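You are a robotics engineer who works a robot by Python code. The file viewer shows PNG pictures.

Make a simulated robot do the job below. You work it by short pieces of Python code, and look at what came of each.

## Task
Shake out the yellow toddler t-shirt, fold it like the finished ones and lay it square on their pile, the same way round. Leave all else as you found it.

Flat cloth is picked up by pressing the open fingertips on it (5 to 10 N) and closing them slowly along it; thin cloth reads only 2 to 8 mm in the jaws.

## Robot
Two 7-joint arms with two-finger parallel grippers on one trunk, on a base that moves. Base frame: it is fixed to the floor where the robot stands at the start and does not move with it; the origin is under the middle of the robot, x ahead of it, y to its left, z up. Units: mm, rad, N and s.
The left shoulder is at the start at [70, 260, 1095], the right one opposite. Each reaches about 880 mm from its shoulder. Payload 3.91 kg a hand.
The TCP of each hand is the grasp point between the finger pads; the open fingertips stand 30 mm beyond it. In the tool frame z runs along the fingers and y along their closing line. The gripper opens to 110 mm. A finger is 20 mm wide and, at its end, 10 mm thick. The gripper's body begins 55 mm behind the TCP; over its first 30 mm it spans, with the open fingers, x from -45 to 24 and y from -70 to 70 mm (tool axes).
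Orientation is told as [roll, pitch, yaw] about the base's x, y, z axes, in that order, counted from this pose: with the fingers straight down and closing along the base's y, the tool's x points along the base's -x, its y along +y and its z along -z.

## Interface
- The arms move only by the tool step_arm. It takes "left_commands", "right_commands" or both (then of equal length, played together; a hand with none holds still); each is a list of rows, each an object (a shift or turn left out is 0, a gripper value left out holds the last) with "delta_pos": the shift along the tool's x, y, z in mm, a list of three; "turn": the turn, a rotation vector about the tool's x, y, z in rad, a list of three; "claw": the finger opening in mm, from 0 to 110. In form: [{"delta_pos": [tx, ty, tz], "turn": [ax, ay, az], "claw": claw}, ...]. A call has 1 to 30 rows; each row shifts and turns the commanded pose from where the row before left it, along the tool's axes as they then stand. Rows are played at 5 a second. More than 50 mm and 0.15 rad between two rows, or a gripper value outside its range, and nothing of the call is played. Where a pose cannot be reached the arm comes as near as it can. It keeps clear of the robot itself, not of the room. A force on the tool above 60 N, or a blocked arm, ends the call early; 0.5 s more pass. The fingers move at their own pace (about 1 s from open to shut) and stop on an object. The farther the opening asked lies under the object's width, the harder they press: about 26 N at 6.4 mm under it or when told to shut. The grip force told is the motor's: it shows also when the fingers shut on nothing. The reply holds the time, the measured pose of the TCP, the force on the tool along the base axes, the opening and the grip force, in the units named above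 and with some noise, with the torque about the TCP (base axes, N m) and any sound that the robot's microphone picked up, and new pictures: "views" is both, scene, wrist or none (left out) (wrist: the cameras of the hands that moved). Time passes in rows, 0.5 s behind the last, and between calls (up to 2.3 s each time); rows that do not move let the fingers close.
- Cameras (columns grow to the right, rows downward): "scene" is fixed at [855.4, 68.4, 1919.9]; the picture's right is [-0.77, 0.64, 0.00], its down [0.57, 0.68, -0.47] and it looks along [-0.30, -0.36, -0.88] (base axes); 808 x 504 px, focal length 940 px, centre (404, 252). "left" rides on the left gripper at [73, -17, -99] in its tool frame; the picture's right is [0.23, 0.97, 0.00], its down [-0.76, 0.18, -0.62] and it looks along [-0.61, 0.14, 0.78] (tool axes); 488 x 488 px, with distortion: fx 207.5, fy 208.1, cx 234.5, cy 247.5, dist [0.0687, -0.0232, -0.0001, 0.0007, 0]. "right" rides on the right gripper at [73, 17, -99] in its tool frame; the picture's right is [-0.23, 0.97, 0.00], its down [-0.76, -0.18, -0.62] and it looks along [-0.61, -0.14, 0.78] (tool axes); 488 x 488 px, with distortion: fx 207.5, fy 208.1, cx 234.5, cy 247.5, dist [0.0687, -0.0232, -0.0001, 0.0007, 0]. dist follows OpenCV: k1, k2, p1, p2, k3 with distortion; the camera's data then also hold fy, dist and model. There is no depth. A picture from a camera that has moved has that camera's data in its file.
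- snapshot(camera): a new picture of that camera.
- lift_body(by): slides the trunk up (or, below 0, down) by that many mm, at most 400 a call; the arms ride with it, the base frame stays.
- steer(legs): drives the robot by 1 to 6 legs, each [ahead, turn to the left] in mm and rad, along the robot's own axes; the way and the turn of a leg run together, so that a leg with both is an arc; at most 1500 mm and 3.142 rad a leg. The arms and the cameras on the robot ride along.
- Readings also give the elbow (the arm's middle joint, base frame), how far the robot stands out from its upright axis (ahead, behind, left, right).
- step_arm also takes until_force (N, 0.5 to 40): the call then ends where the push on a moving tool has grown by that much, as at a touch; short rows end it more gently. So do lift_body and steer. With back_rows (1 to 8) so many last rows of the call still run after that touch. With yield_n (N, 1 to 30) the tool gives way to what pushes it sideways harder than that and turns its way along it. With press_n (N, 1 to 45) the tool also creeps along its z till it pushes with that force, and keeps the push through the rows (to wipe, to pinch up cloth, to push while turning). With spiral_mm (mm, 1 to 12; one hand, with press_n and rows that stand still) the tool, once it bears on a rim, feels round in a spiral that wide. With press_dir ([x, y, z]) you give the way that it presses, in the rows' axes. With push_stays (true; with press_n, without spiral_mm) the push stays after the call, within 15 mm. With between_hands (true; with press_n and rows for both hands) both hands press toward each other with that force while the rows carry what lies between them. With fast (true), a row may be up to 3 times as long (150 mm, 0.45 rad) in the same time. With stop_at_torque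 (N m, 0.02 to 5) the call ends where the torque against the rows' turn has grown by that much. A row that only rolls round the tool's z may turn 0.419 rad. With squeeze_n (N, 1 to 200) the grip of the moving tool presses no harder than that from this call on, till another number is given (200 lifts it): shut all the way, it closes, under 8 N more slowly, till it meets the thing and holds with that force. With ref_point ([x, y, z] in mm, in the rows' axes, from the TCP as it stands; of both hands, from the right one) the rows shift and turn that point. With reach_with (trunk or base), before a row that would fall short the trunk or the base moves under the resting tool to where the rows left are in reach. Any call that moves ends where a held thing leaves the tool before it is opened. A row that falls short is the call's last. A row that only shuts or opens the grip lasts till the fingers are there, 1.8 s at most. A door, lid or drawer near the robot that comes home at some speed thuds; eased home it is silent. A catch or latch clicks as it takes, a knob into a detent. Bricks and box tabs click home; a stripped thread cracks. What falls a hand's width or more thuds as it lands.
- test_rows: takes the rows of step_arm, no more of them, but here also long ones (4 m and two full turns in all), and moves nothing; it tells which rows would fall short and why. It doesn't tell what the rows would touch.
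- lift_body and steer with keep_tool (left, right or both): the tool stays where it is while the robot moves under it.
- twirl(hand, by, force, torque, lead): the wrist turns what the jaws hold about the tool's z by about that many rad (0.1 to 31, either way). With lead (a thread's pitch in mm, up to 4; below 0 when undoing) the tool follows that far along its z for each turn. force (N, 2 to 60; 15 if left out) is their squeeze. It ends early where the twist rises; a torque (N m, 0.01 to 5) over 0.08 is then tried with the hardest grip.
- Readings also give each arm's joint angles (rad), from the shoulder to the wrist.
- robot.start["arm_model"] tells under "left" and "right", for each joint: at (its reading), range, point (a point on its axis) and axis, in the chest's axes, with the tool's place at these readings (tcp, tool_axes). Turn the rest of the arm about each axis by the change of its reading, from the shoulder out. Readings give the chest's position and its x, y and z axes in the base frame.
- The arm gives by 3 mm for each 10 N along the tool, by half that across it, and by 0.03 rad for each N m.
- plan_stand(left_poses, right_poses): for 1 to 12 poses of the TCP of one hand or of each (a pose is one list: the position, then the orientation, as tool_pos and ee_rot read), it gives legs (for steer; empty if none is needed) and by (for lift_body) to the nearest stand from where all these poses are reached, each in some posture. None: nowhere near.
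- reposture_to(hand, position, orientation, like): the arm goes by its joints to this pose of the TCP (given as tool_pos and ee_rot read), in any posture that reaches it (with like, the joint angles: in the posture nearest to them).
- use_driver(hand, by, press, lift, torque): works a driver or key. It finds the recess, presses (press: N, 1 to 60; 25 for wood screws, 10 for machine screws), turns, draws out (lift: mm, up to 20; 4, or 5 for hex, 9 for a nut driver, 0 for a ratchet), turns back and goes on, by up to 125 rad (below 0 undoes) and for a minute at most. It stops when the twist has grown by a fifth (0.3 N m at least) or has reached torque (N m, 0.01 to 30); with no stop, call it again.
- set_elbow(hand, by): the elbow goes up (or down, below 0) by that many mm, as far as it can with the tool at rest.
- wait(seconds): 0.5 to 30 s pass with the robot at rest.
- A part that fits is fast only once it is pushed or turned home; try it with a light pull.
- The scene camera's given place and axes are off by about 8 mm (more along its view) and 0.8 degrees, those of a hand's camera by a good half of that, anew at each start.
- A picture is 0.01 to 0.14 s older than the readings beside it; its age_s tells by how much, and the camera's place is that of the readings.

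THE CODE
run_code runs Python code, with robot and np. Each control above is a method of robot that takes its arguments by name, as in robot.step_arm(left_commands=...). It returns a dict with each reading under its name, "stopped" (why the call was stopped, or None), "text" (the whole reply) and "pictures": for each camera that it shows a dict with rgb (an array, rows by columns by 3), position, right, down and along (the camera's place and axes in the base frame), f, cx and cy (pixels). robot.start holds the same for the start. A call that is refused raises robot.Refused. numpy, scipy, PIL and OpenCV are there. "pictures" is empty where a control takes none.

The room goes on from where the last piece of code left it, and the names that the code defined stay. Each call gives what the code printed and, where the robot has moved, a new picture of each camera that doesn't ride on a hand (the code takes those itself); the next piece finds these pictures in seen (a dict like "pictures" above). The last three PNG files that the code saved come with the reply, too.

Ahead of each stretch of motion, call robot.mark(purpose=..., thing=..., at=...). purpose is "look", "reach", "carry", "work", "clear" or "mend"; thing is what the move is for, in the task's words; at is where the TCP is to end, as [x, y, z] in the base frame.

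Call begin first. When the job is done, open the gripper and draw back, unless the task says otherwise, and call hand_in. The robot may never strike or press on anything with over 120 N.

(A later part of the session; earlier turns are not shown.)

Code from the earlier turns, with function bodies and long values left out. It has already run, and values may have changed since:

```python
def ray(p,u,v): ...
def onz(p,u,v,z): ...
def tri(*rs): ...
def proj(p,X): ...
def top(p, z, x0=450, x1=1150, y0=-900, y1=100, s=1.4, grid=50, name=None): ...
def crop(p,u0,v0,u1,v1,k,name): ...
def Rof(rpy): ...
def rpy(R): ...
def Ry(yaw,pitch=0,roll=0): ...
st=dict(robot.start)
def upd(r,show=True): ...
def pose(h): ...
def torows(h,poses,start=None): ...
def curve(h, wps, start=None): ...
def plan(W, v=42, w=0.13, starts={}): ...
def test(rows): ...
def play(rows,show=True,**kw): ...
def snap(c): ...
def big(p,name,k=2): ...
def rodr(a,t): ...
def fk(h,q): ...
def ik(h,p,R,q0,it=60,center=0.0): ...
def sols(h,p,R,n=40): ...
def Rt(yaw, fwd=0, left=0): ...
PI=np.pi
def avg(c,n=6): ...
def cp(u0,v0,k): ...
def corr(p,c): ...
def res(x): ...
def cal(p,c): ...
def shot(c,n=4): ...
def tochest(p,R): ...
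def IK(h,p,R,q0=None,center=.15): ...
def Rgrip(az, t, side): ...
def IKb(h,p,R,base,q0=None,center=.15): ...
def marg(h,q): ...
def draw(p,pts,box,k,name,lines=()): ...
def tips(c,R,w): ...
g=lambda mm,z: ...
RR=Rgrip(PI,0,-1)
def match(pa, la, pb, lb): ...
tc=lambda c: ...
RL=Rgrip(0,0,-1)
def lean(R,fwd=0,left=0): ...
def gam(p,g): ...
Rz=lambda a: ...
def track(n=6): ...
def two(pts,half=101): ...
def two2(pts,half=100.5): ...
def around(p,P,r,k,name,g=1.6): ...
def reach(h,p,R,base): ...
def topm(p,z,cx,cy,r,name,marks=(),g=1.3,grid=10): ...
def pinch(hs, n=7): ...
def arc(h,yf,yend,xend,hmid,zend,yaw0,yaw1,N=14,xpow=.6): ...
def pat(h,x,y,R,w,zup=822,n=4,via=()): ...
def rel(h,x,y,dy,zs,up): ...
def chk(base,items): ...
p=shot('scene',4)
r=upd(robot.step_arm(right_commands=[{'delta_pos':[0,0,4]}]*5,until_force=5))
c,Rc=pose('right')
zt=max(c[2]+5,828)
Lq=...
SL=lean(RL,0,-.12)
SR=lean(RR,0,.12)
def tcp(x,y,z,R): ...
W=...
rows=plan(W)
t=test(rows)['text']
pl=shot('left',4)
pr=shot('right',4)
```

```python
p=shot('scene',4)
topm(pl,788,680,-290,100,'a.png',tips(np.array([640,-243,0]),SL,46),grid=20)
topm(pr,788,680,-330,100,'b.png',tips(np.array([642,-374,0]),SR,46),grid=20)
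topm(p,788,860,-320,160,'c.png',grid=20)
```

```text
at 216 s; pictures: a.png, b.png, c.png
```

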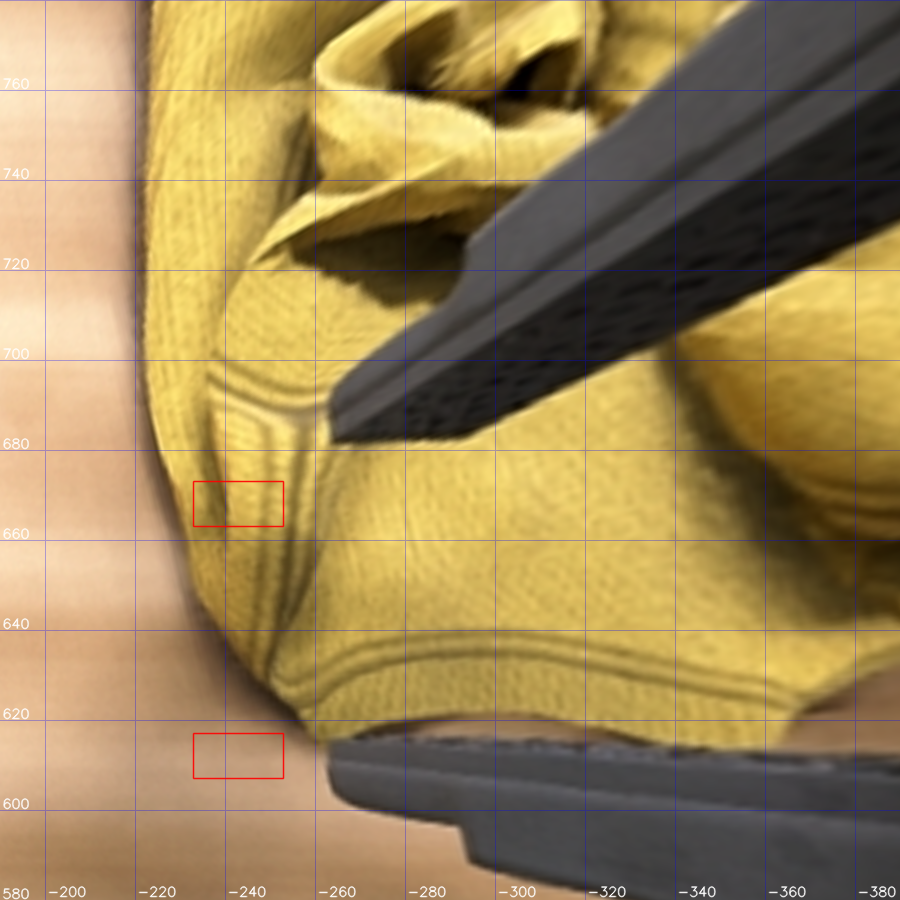

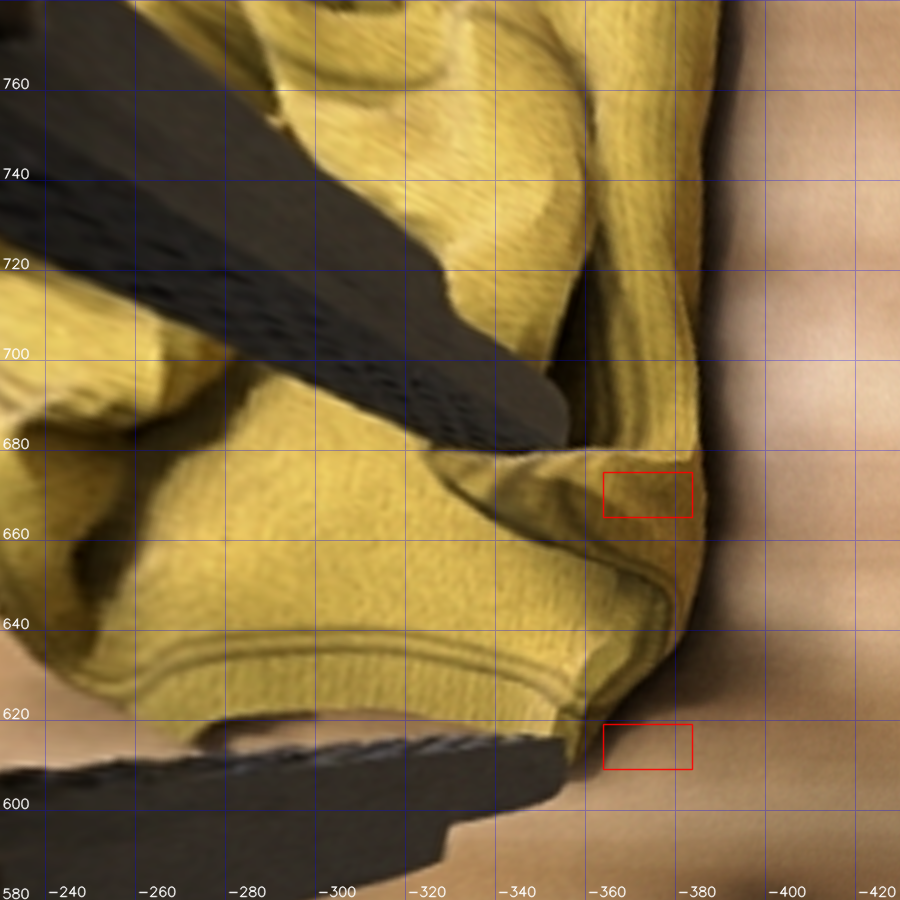

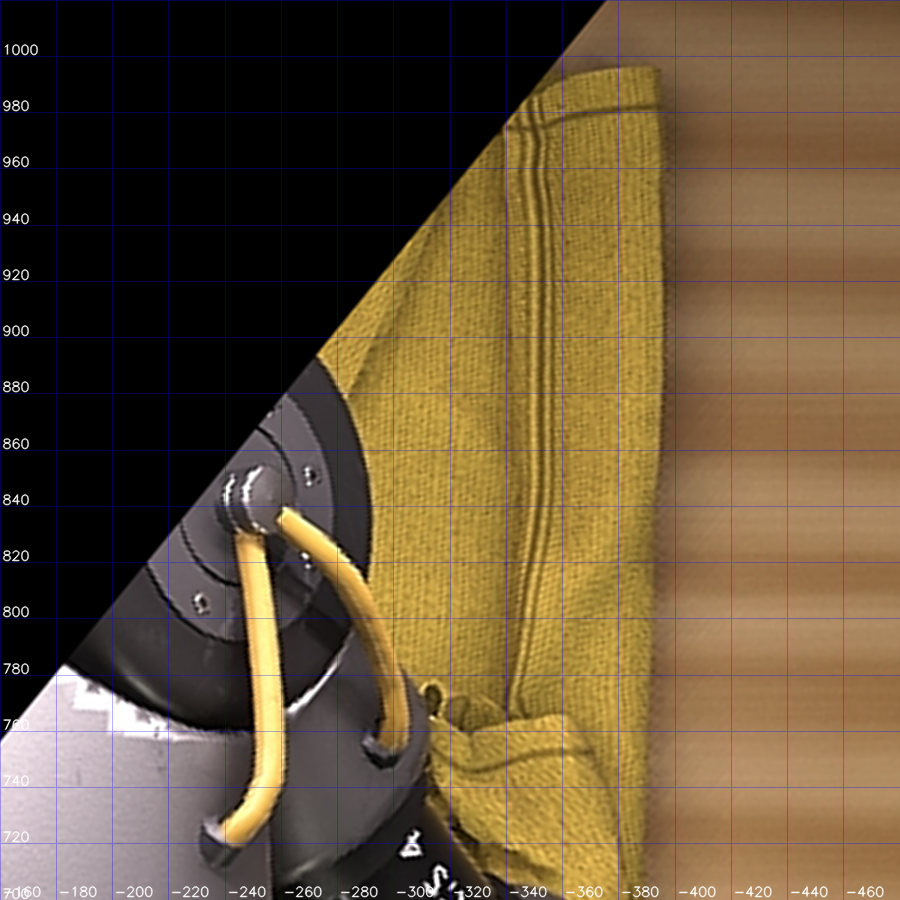

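```python
rows=plan({'left':[(tcp(638,-246,796,SL),SL,46)],'right':[(tcp(641,-371,796,SR),SR,46)]},v=12)
t=test(rows)['text']; print(t[:100])
play(rows,show=False)
r=pinch({'left':(46,14),'right':(46,-14)},n=7)
pl=shot('left',4); pr=shot('right',4); big(pl,'l.png'); big(pr,'r.png')
```

```text
3 rows; every row is in reach
every row is in reach
t 219.5 stopped: None
  left [650.5, -244.7, 814.9] [-0.002, -0.117, -1.573] F [-2.2, 0.2, 7.1] w 7.3 g 3.5
  right [652.9, -373.7, 814.3] [0.002, -0.119, 1.576] F [-2.1, 0.3, 6.7] w 7.8 g 2.5
  > left joints allow a turn about the tool's z of: [5.061, -0.698]
  > right joints allow a turn about the tool's z of: [0.698, -5.236]
at 220 s; pictures: scene, l.png, r.png
```

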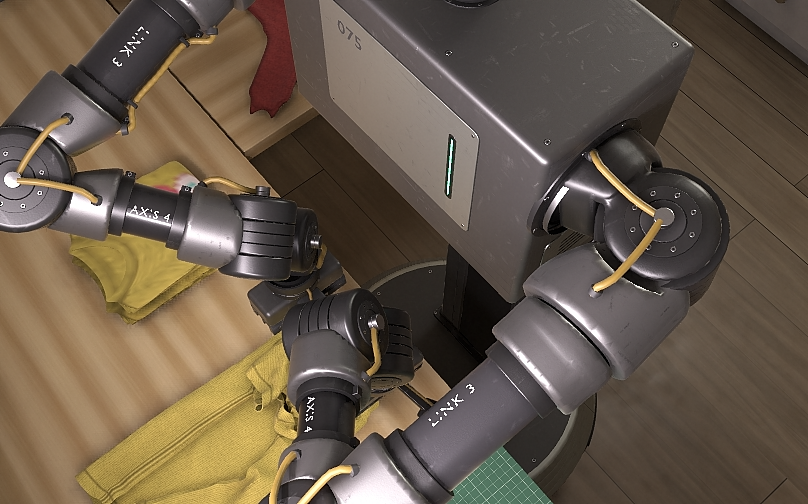

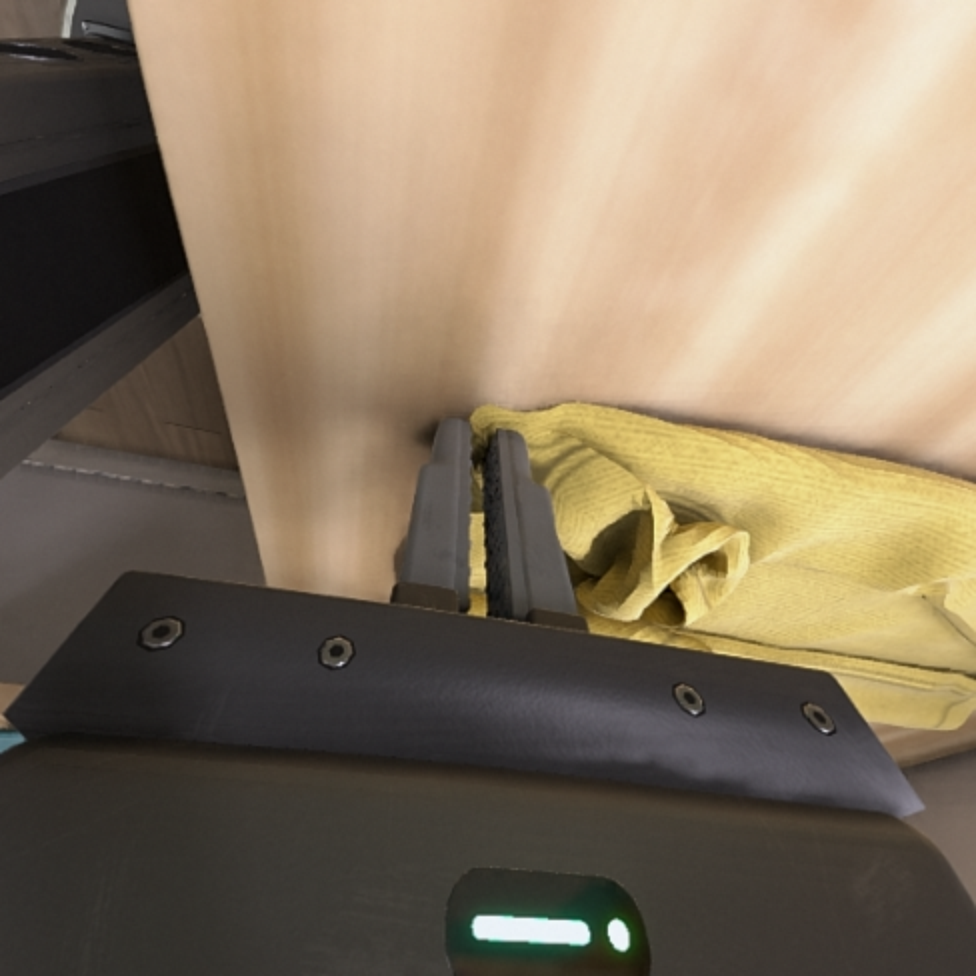

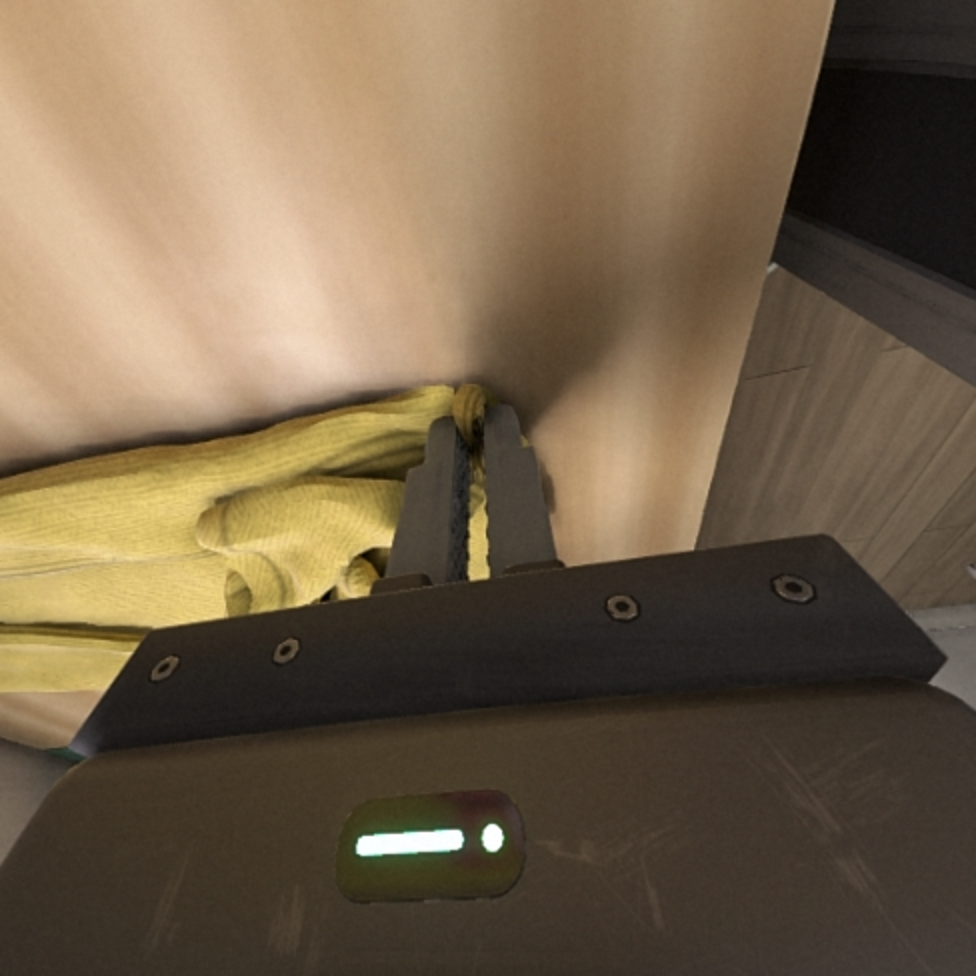

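```python
robot.mark(purpose='work',thing='yellow toddler t-shirt: fold it in half, shoulders onto the hem',at=[972,-375,832])
def both(pts,yl=-248.3,yr=-370.2):
    return {'left':[(tcp(x-1,yl+dy,z,SL),SL,0) for x,z,dy in pts],'right':[(tcp(x+1,yr+dy,z,SR),SR,0) for x,z,dy in pts]}
rows=plan(both([(660,818,0),(690,868,0),(745,918,0),(815,941,0)]),v=24)
t=test(rows)['text']; print(t[:100])
if 'every row' in t: play(rows)
pl=shot('left',4); pr=shot('right',4); big(pl,'l.png'); big(pr,'r.png')
```

```text
11 rows; every row is in reach
every row is in reach
t 222.4 stopped: None
  left [815.2, -244.4, 969.7] [0.005, -0.122, -1.573] F [-0.2, -0.2, 0.0] w 2.7 g 24.9
  right [818.3, -375.0, 968.1] [0.002, -0.124, 1.569] F [-0.3, 0.1, -0.3] w 4.1 g 24.2
  > left joints allow a turn about the tool's z of: [4.887, -1.222]
  > right joints allow a turn about the tool's z of: [1.047, -4.887]
at 224 s; pictures: scene, l.png, r.png
```

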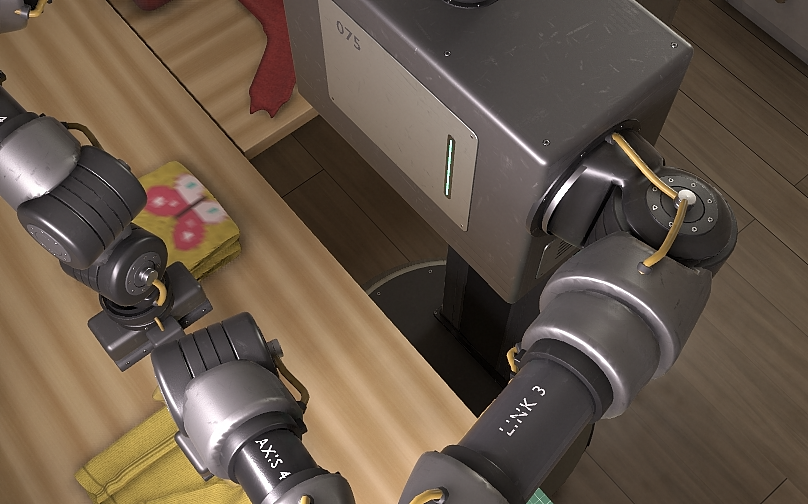

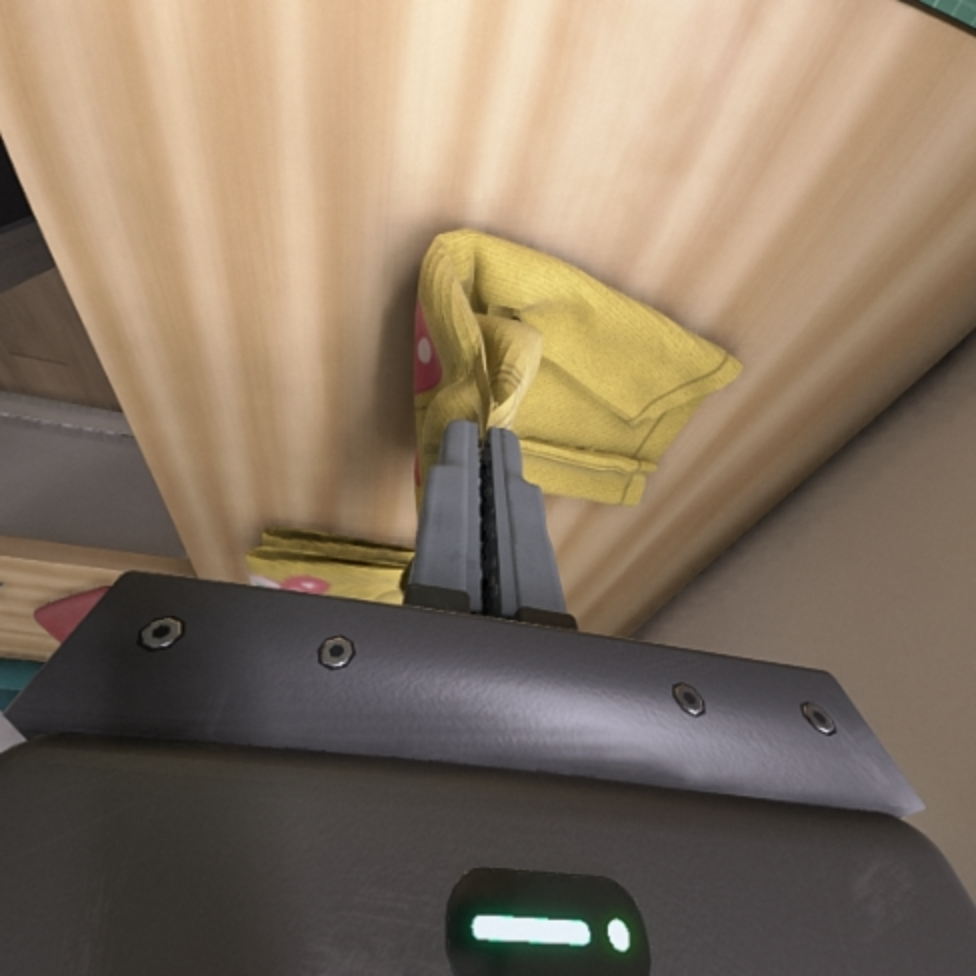

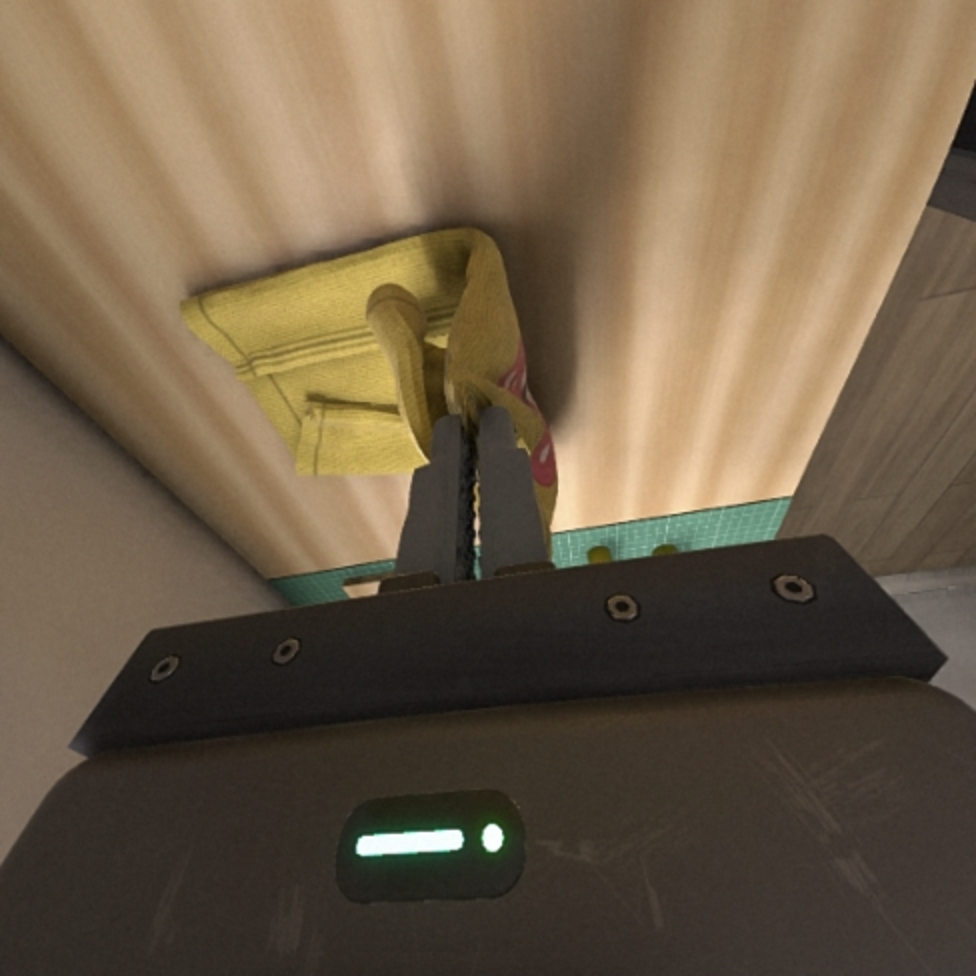

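```python
topm(pl,785,900,-310,130,'a.png',grid=20)
rows=plan(both([(880,922,0),(932,878,-1),(958,838,-2)]),v=22)
t=test(rows)['text']; print(t[:100])
if 'every row' in t: play(rows)
pl=shot('left',4); pr=shot('right',4); big(pl,'l.png'); big(pr,'r.png')
```

```text
9 rows; every row is in reach
every row is in reach
t 226.1 stopped: None
  left [957.0, -245.7, 866.6] [-0.002, -0.12, -1.566] F [0.0, 0.0, 0.5] w 2.7 g 25.5
  right [959.2, -375.7, 867.8] [-0.004, -0.117, 1.573] F [-0.4, 0.0, 0.3] w 4.1 g 24.9
  > left joints allow a turn about the tool's z of: [4.538, -1.92]
  > right joints allow a turn about the tool's z of: [1.92, -4.538]
at 226 s; pictures: scene, a.png, l.png, r.png
```

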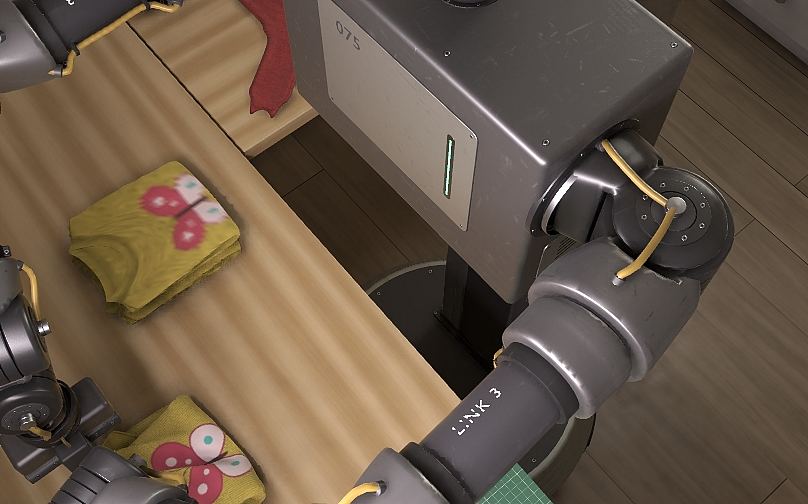

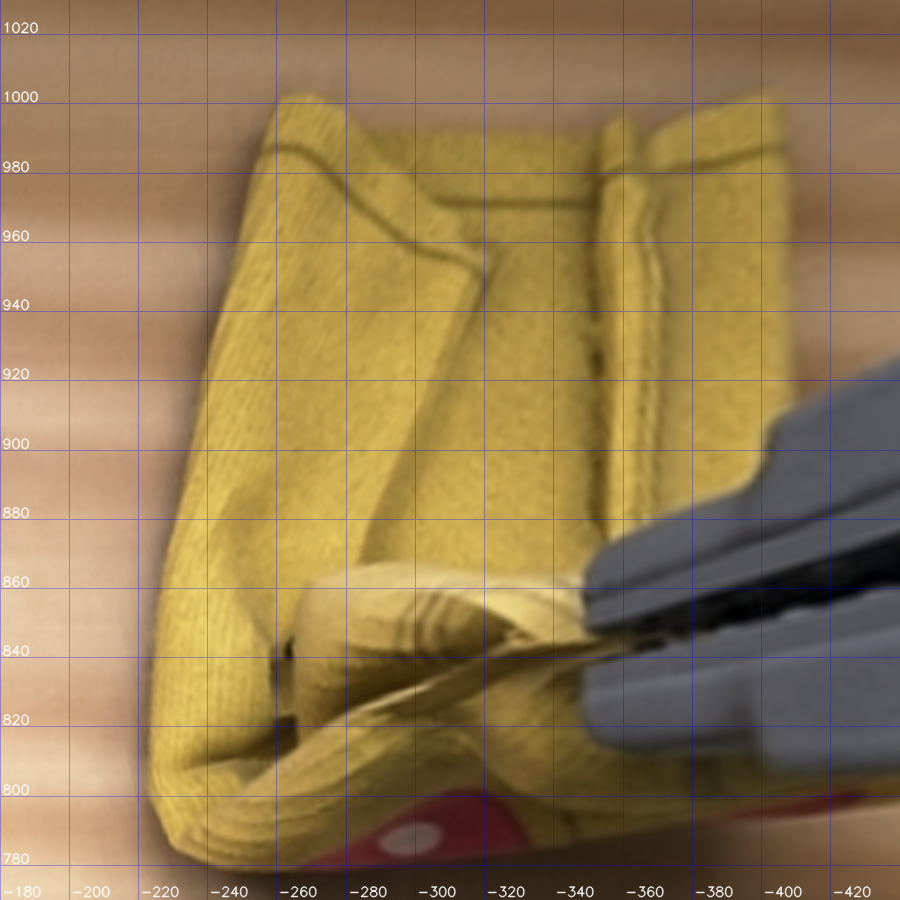

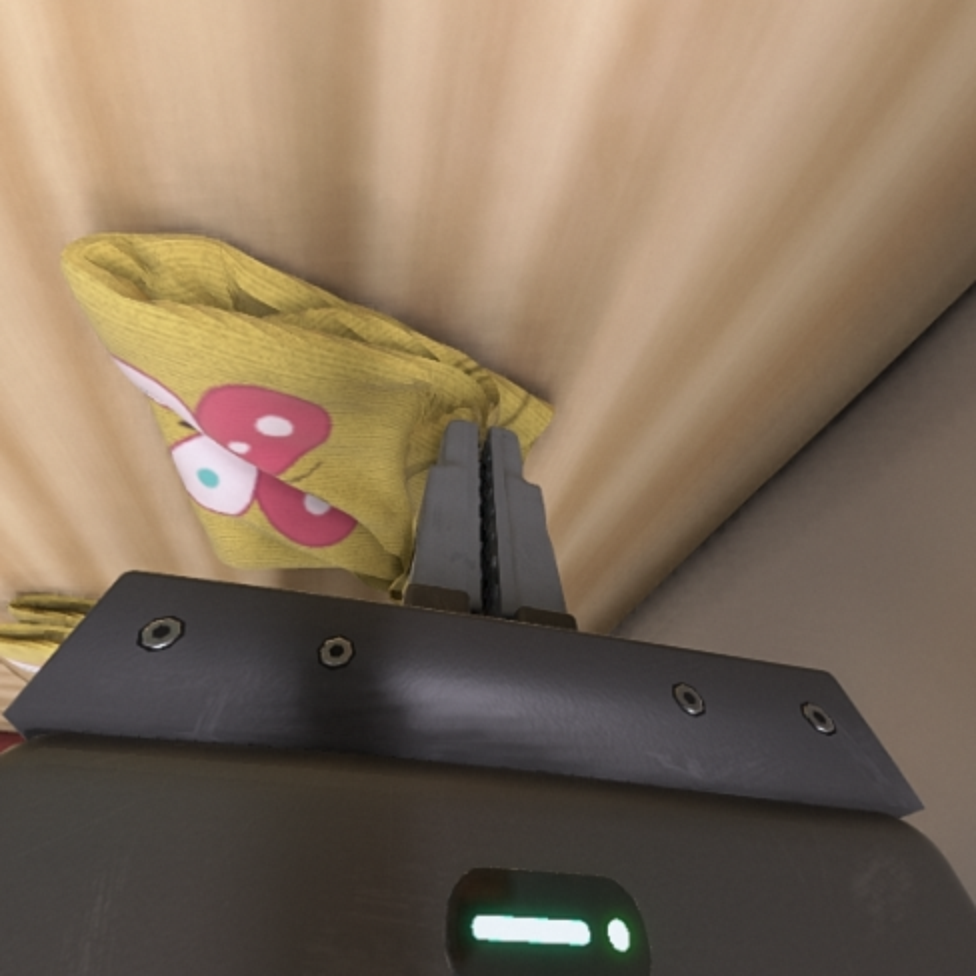

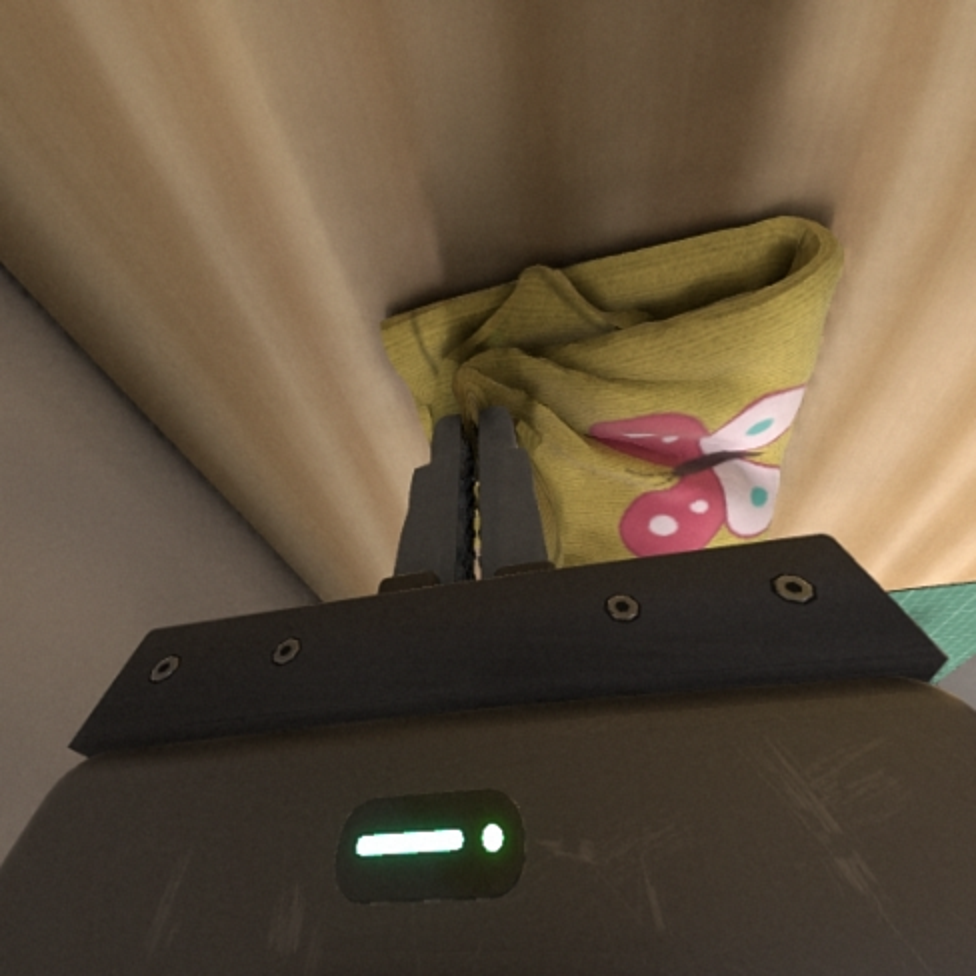

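```python
p=shot('scene',4)
top(gam(p,1.3),805,x0=620,x1=1020,y0=-720,y1=-200,s=2.2,grid=20,name='c.png')
topm(pl,795,890,-300,130,'a.png',grid=20)
topm(pr,795,890,-330,130,'b.png',grid=20)
```

```text
at 226 s; pictures: c.png, a.png, b.png
```

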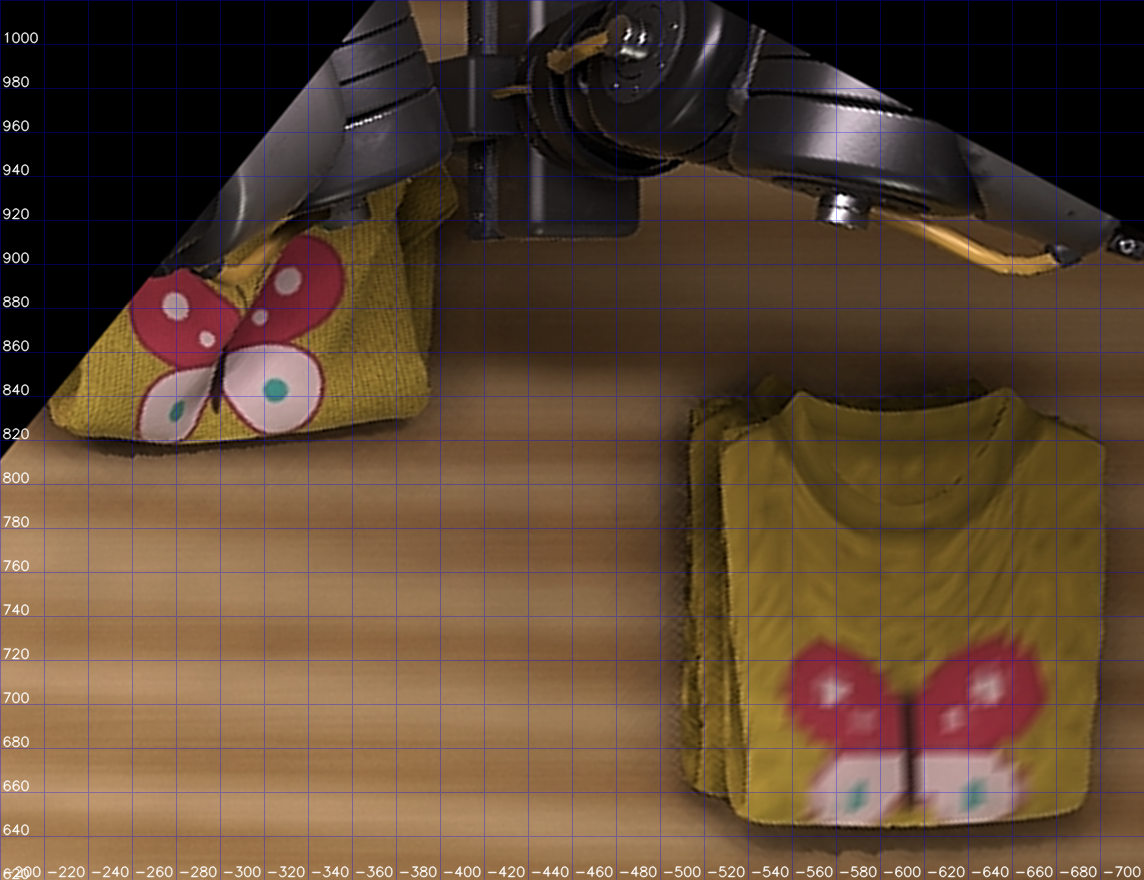

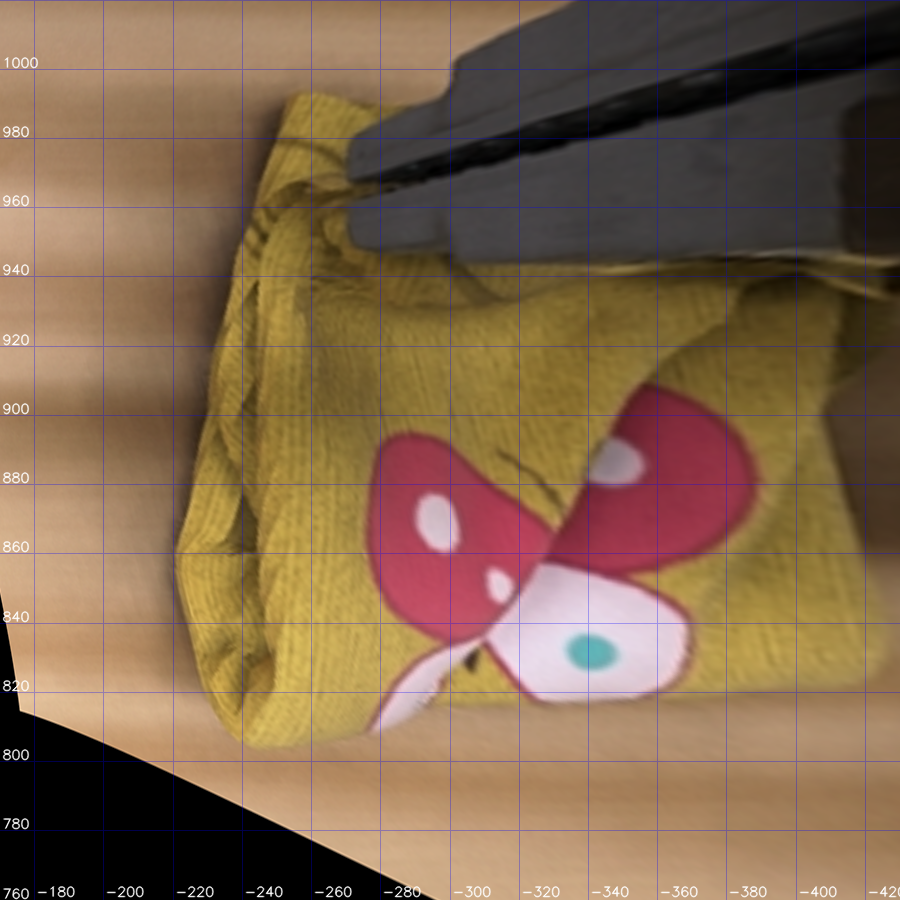

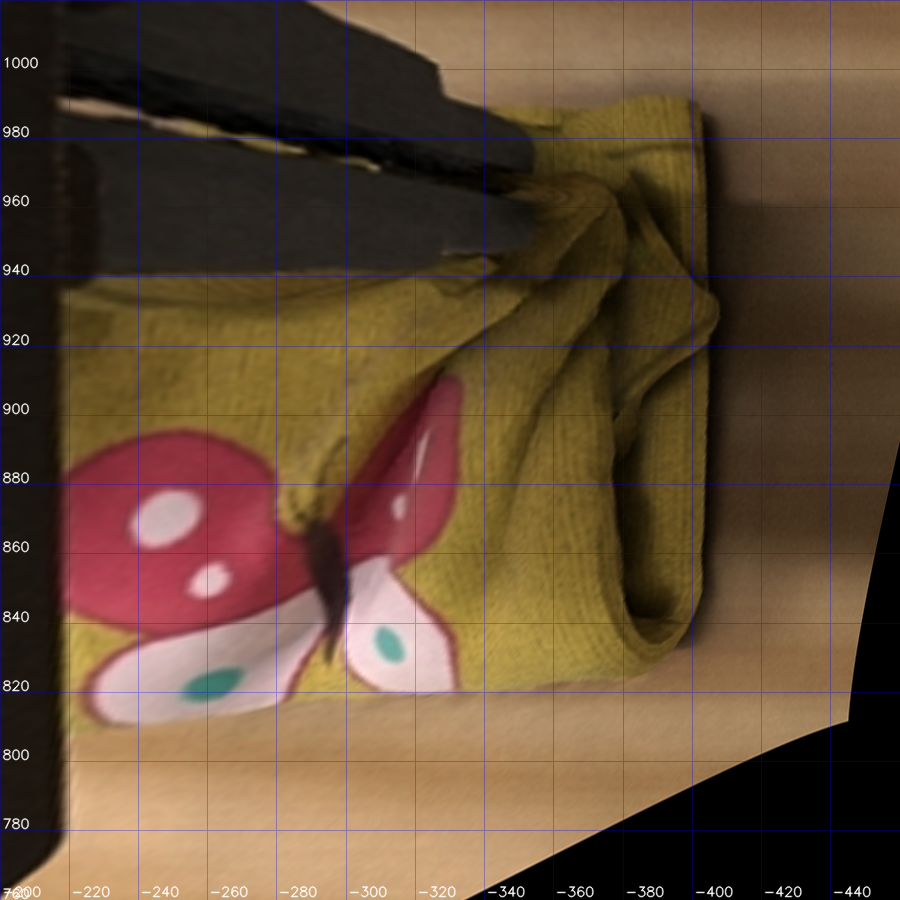

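```python
rows=plan({'left':[(tcp(968,-250,820,SL),SL,0),(tcp(974,-250,803,SL),SL,0)],'right':[(tcp(961,-373,820,SR),SR,0),(tcp(962,-374,803,SR),SR,0)]},v=9)
play(rows)
pl=shot('left',4); pr=shot('right',4); big(pl,'l.png'); big(pr,'r.png')
p=shot('scene',4)
top(gam(p,1.3),805,x0=620,x1=1020,y0=-720,y1=-200,s=2.2,grid=20,name='c.png')
```

```text
t 227.6 stopped: None
  left [973.5, -247.1, 833.7] [0.002, -0.115, -1.574] F [-0.3, 0.2, 1.1] w 2.7 g 25.8
  right [961.8, -377.6, 833.8] [0.003, -0.124, 1.571] F [-0.2, -0.3, 1.0] w 4.1 g 25.3
  > left joints allow a turn about the tool's z of: [4.363, -2.094]
  > right joints allow a turn about the tool's z of: [1.92, -4.538]
at 228 s; pictures: scene, l.png, r.png, c.png
```

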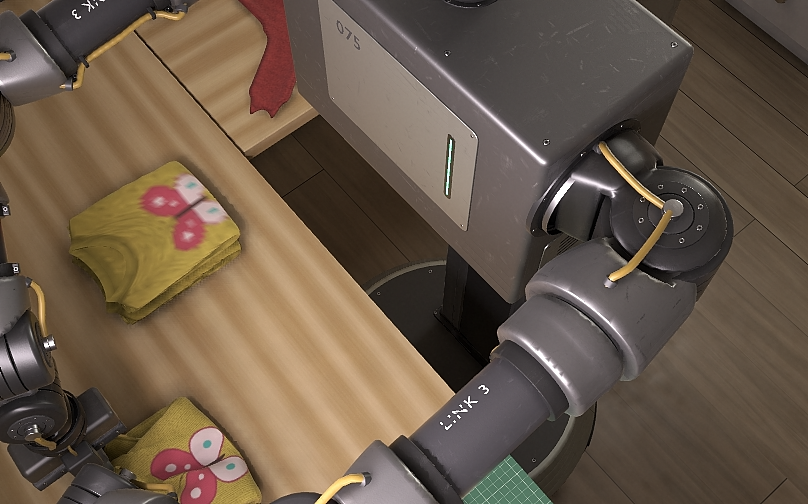

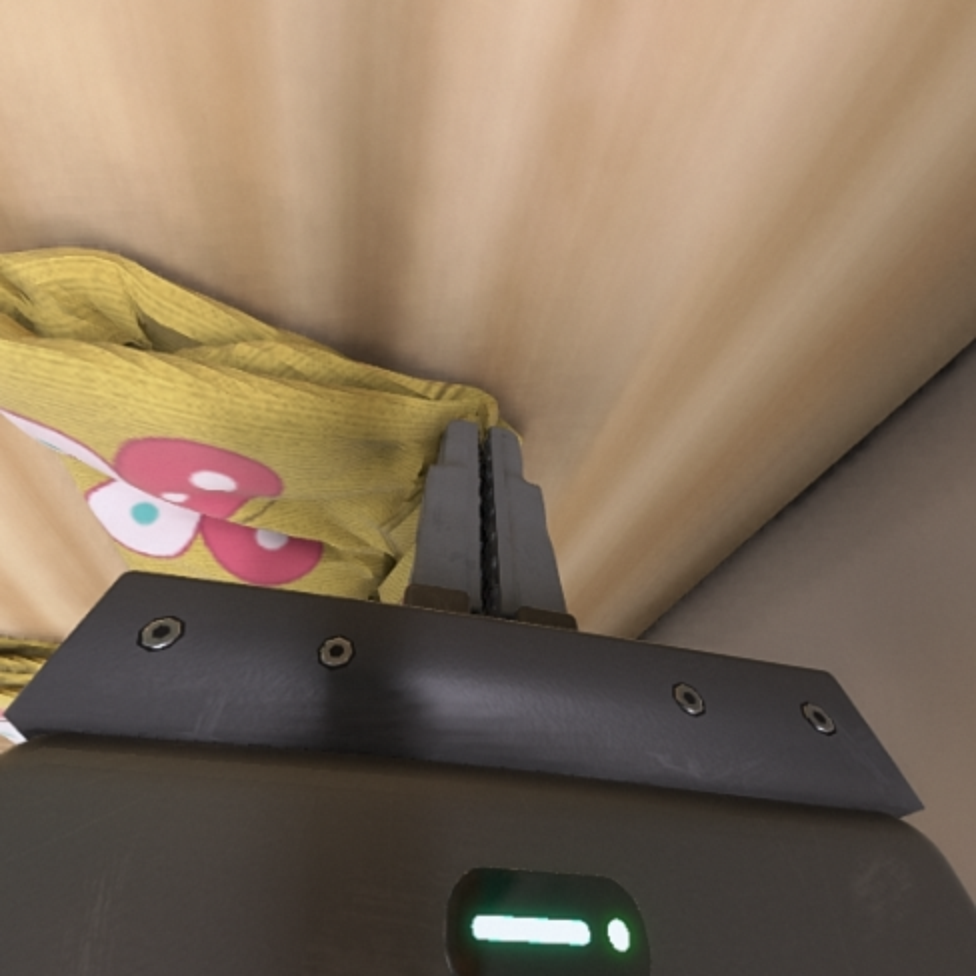

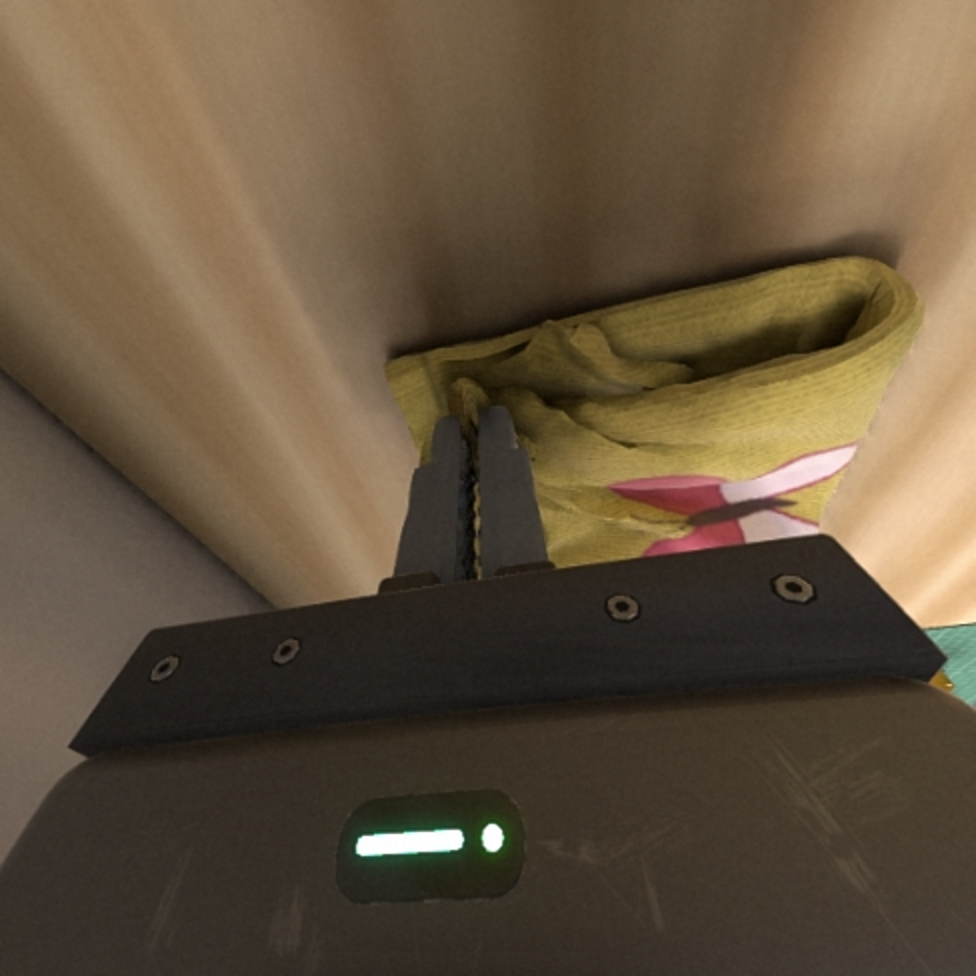

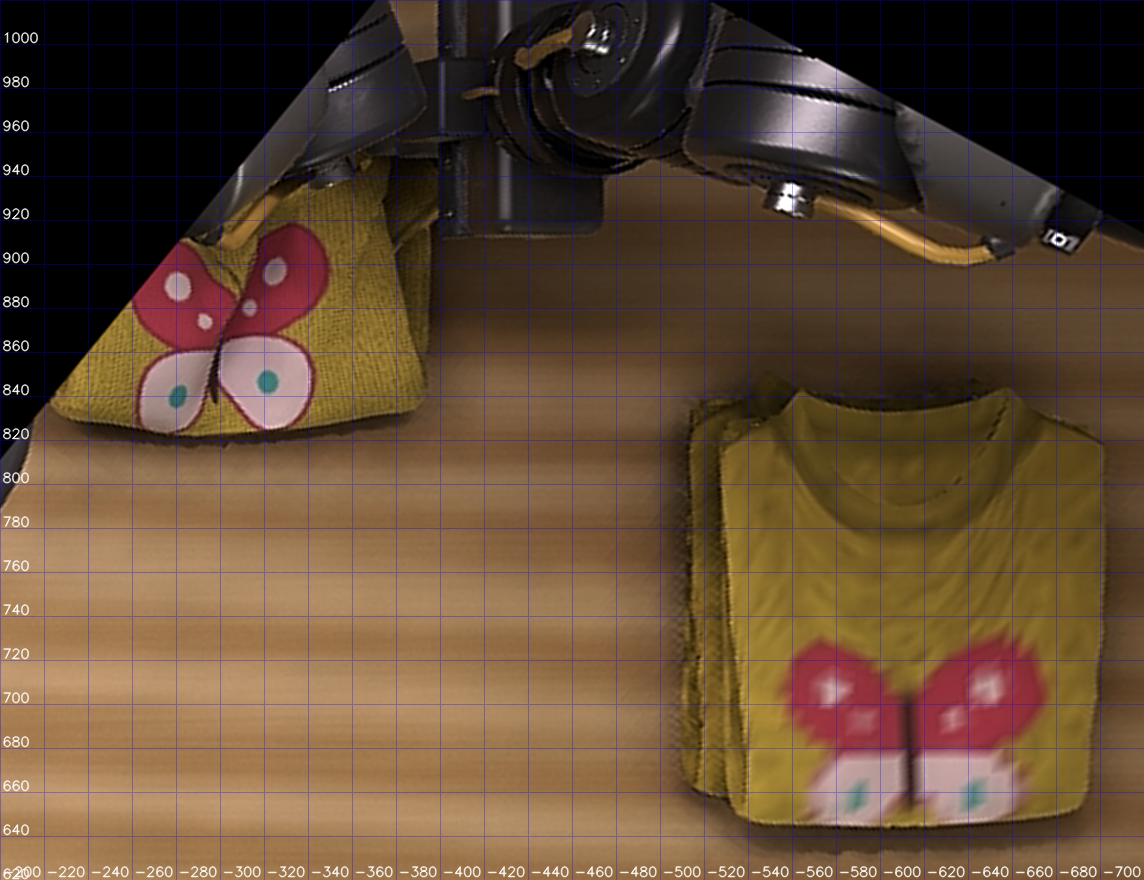

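```python
robot.mark(purpose='clear',thing='yellow toddler t-shirt: let go of the shoulders',at=[985,-385,905])
def relx(h,Rh,x,y,dx,dy,zs):
    Lq=[(tcp(x,y,zs,Rh),Rh,22),(tcp(x+2,y,zs,Rh),Rh,22),(tcp(x+6,y,zs,Rh),Rh,22)]
    for a,dz in((.35,0),(.55,-1),(.78,-2),(1,-1)): Lq.append((tcp(x+dx*a,y+dy*a,zs+dz,Rh),Rh,22))
    for ex,ez in((5,10),(4,32),(-6,56),(-24,72)): Lq.append((tcp(x+dx+ex,y+dy,zs+ez,Rh),Rh,22))
    return torows(h,Lq)
rows={'left':relx('left',SL,974,-250,30,3,803),'right':relx('right',SR,962,-374,34,-8,803)}
t=test(rows)['text']; print(t[:200])
if 'every row' in t: play(rows)
pl=shot('left',4); pr=shot('right',4); big(pl,'l.png'); big(pr,'r.png')
```

```text
11 rows; every row is in reach
every row is in reach
t 230.5 stopped: None
  left [980.7, -242.5, 904.0] [-0.003, -0.12, -1.573] F [0.1, 0.2, 0.3] w 21.6 g 0.2
  right [972.1, -385.7, 903.9] [-0.004, -0.119, 1.571] F [-0.5, -0.2, 0.1] w 21.9 g 0.1
  > left joints allow a turn about the tool's z of: [4.538, -1.92]
  > right joints allow a turn about the tool's z of: [1.745, -4.538]
at 230 s; pictures: scene, l.png, r.png
```

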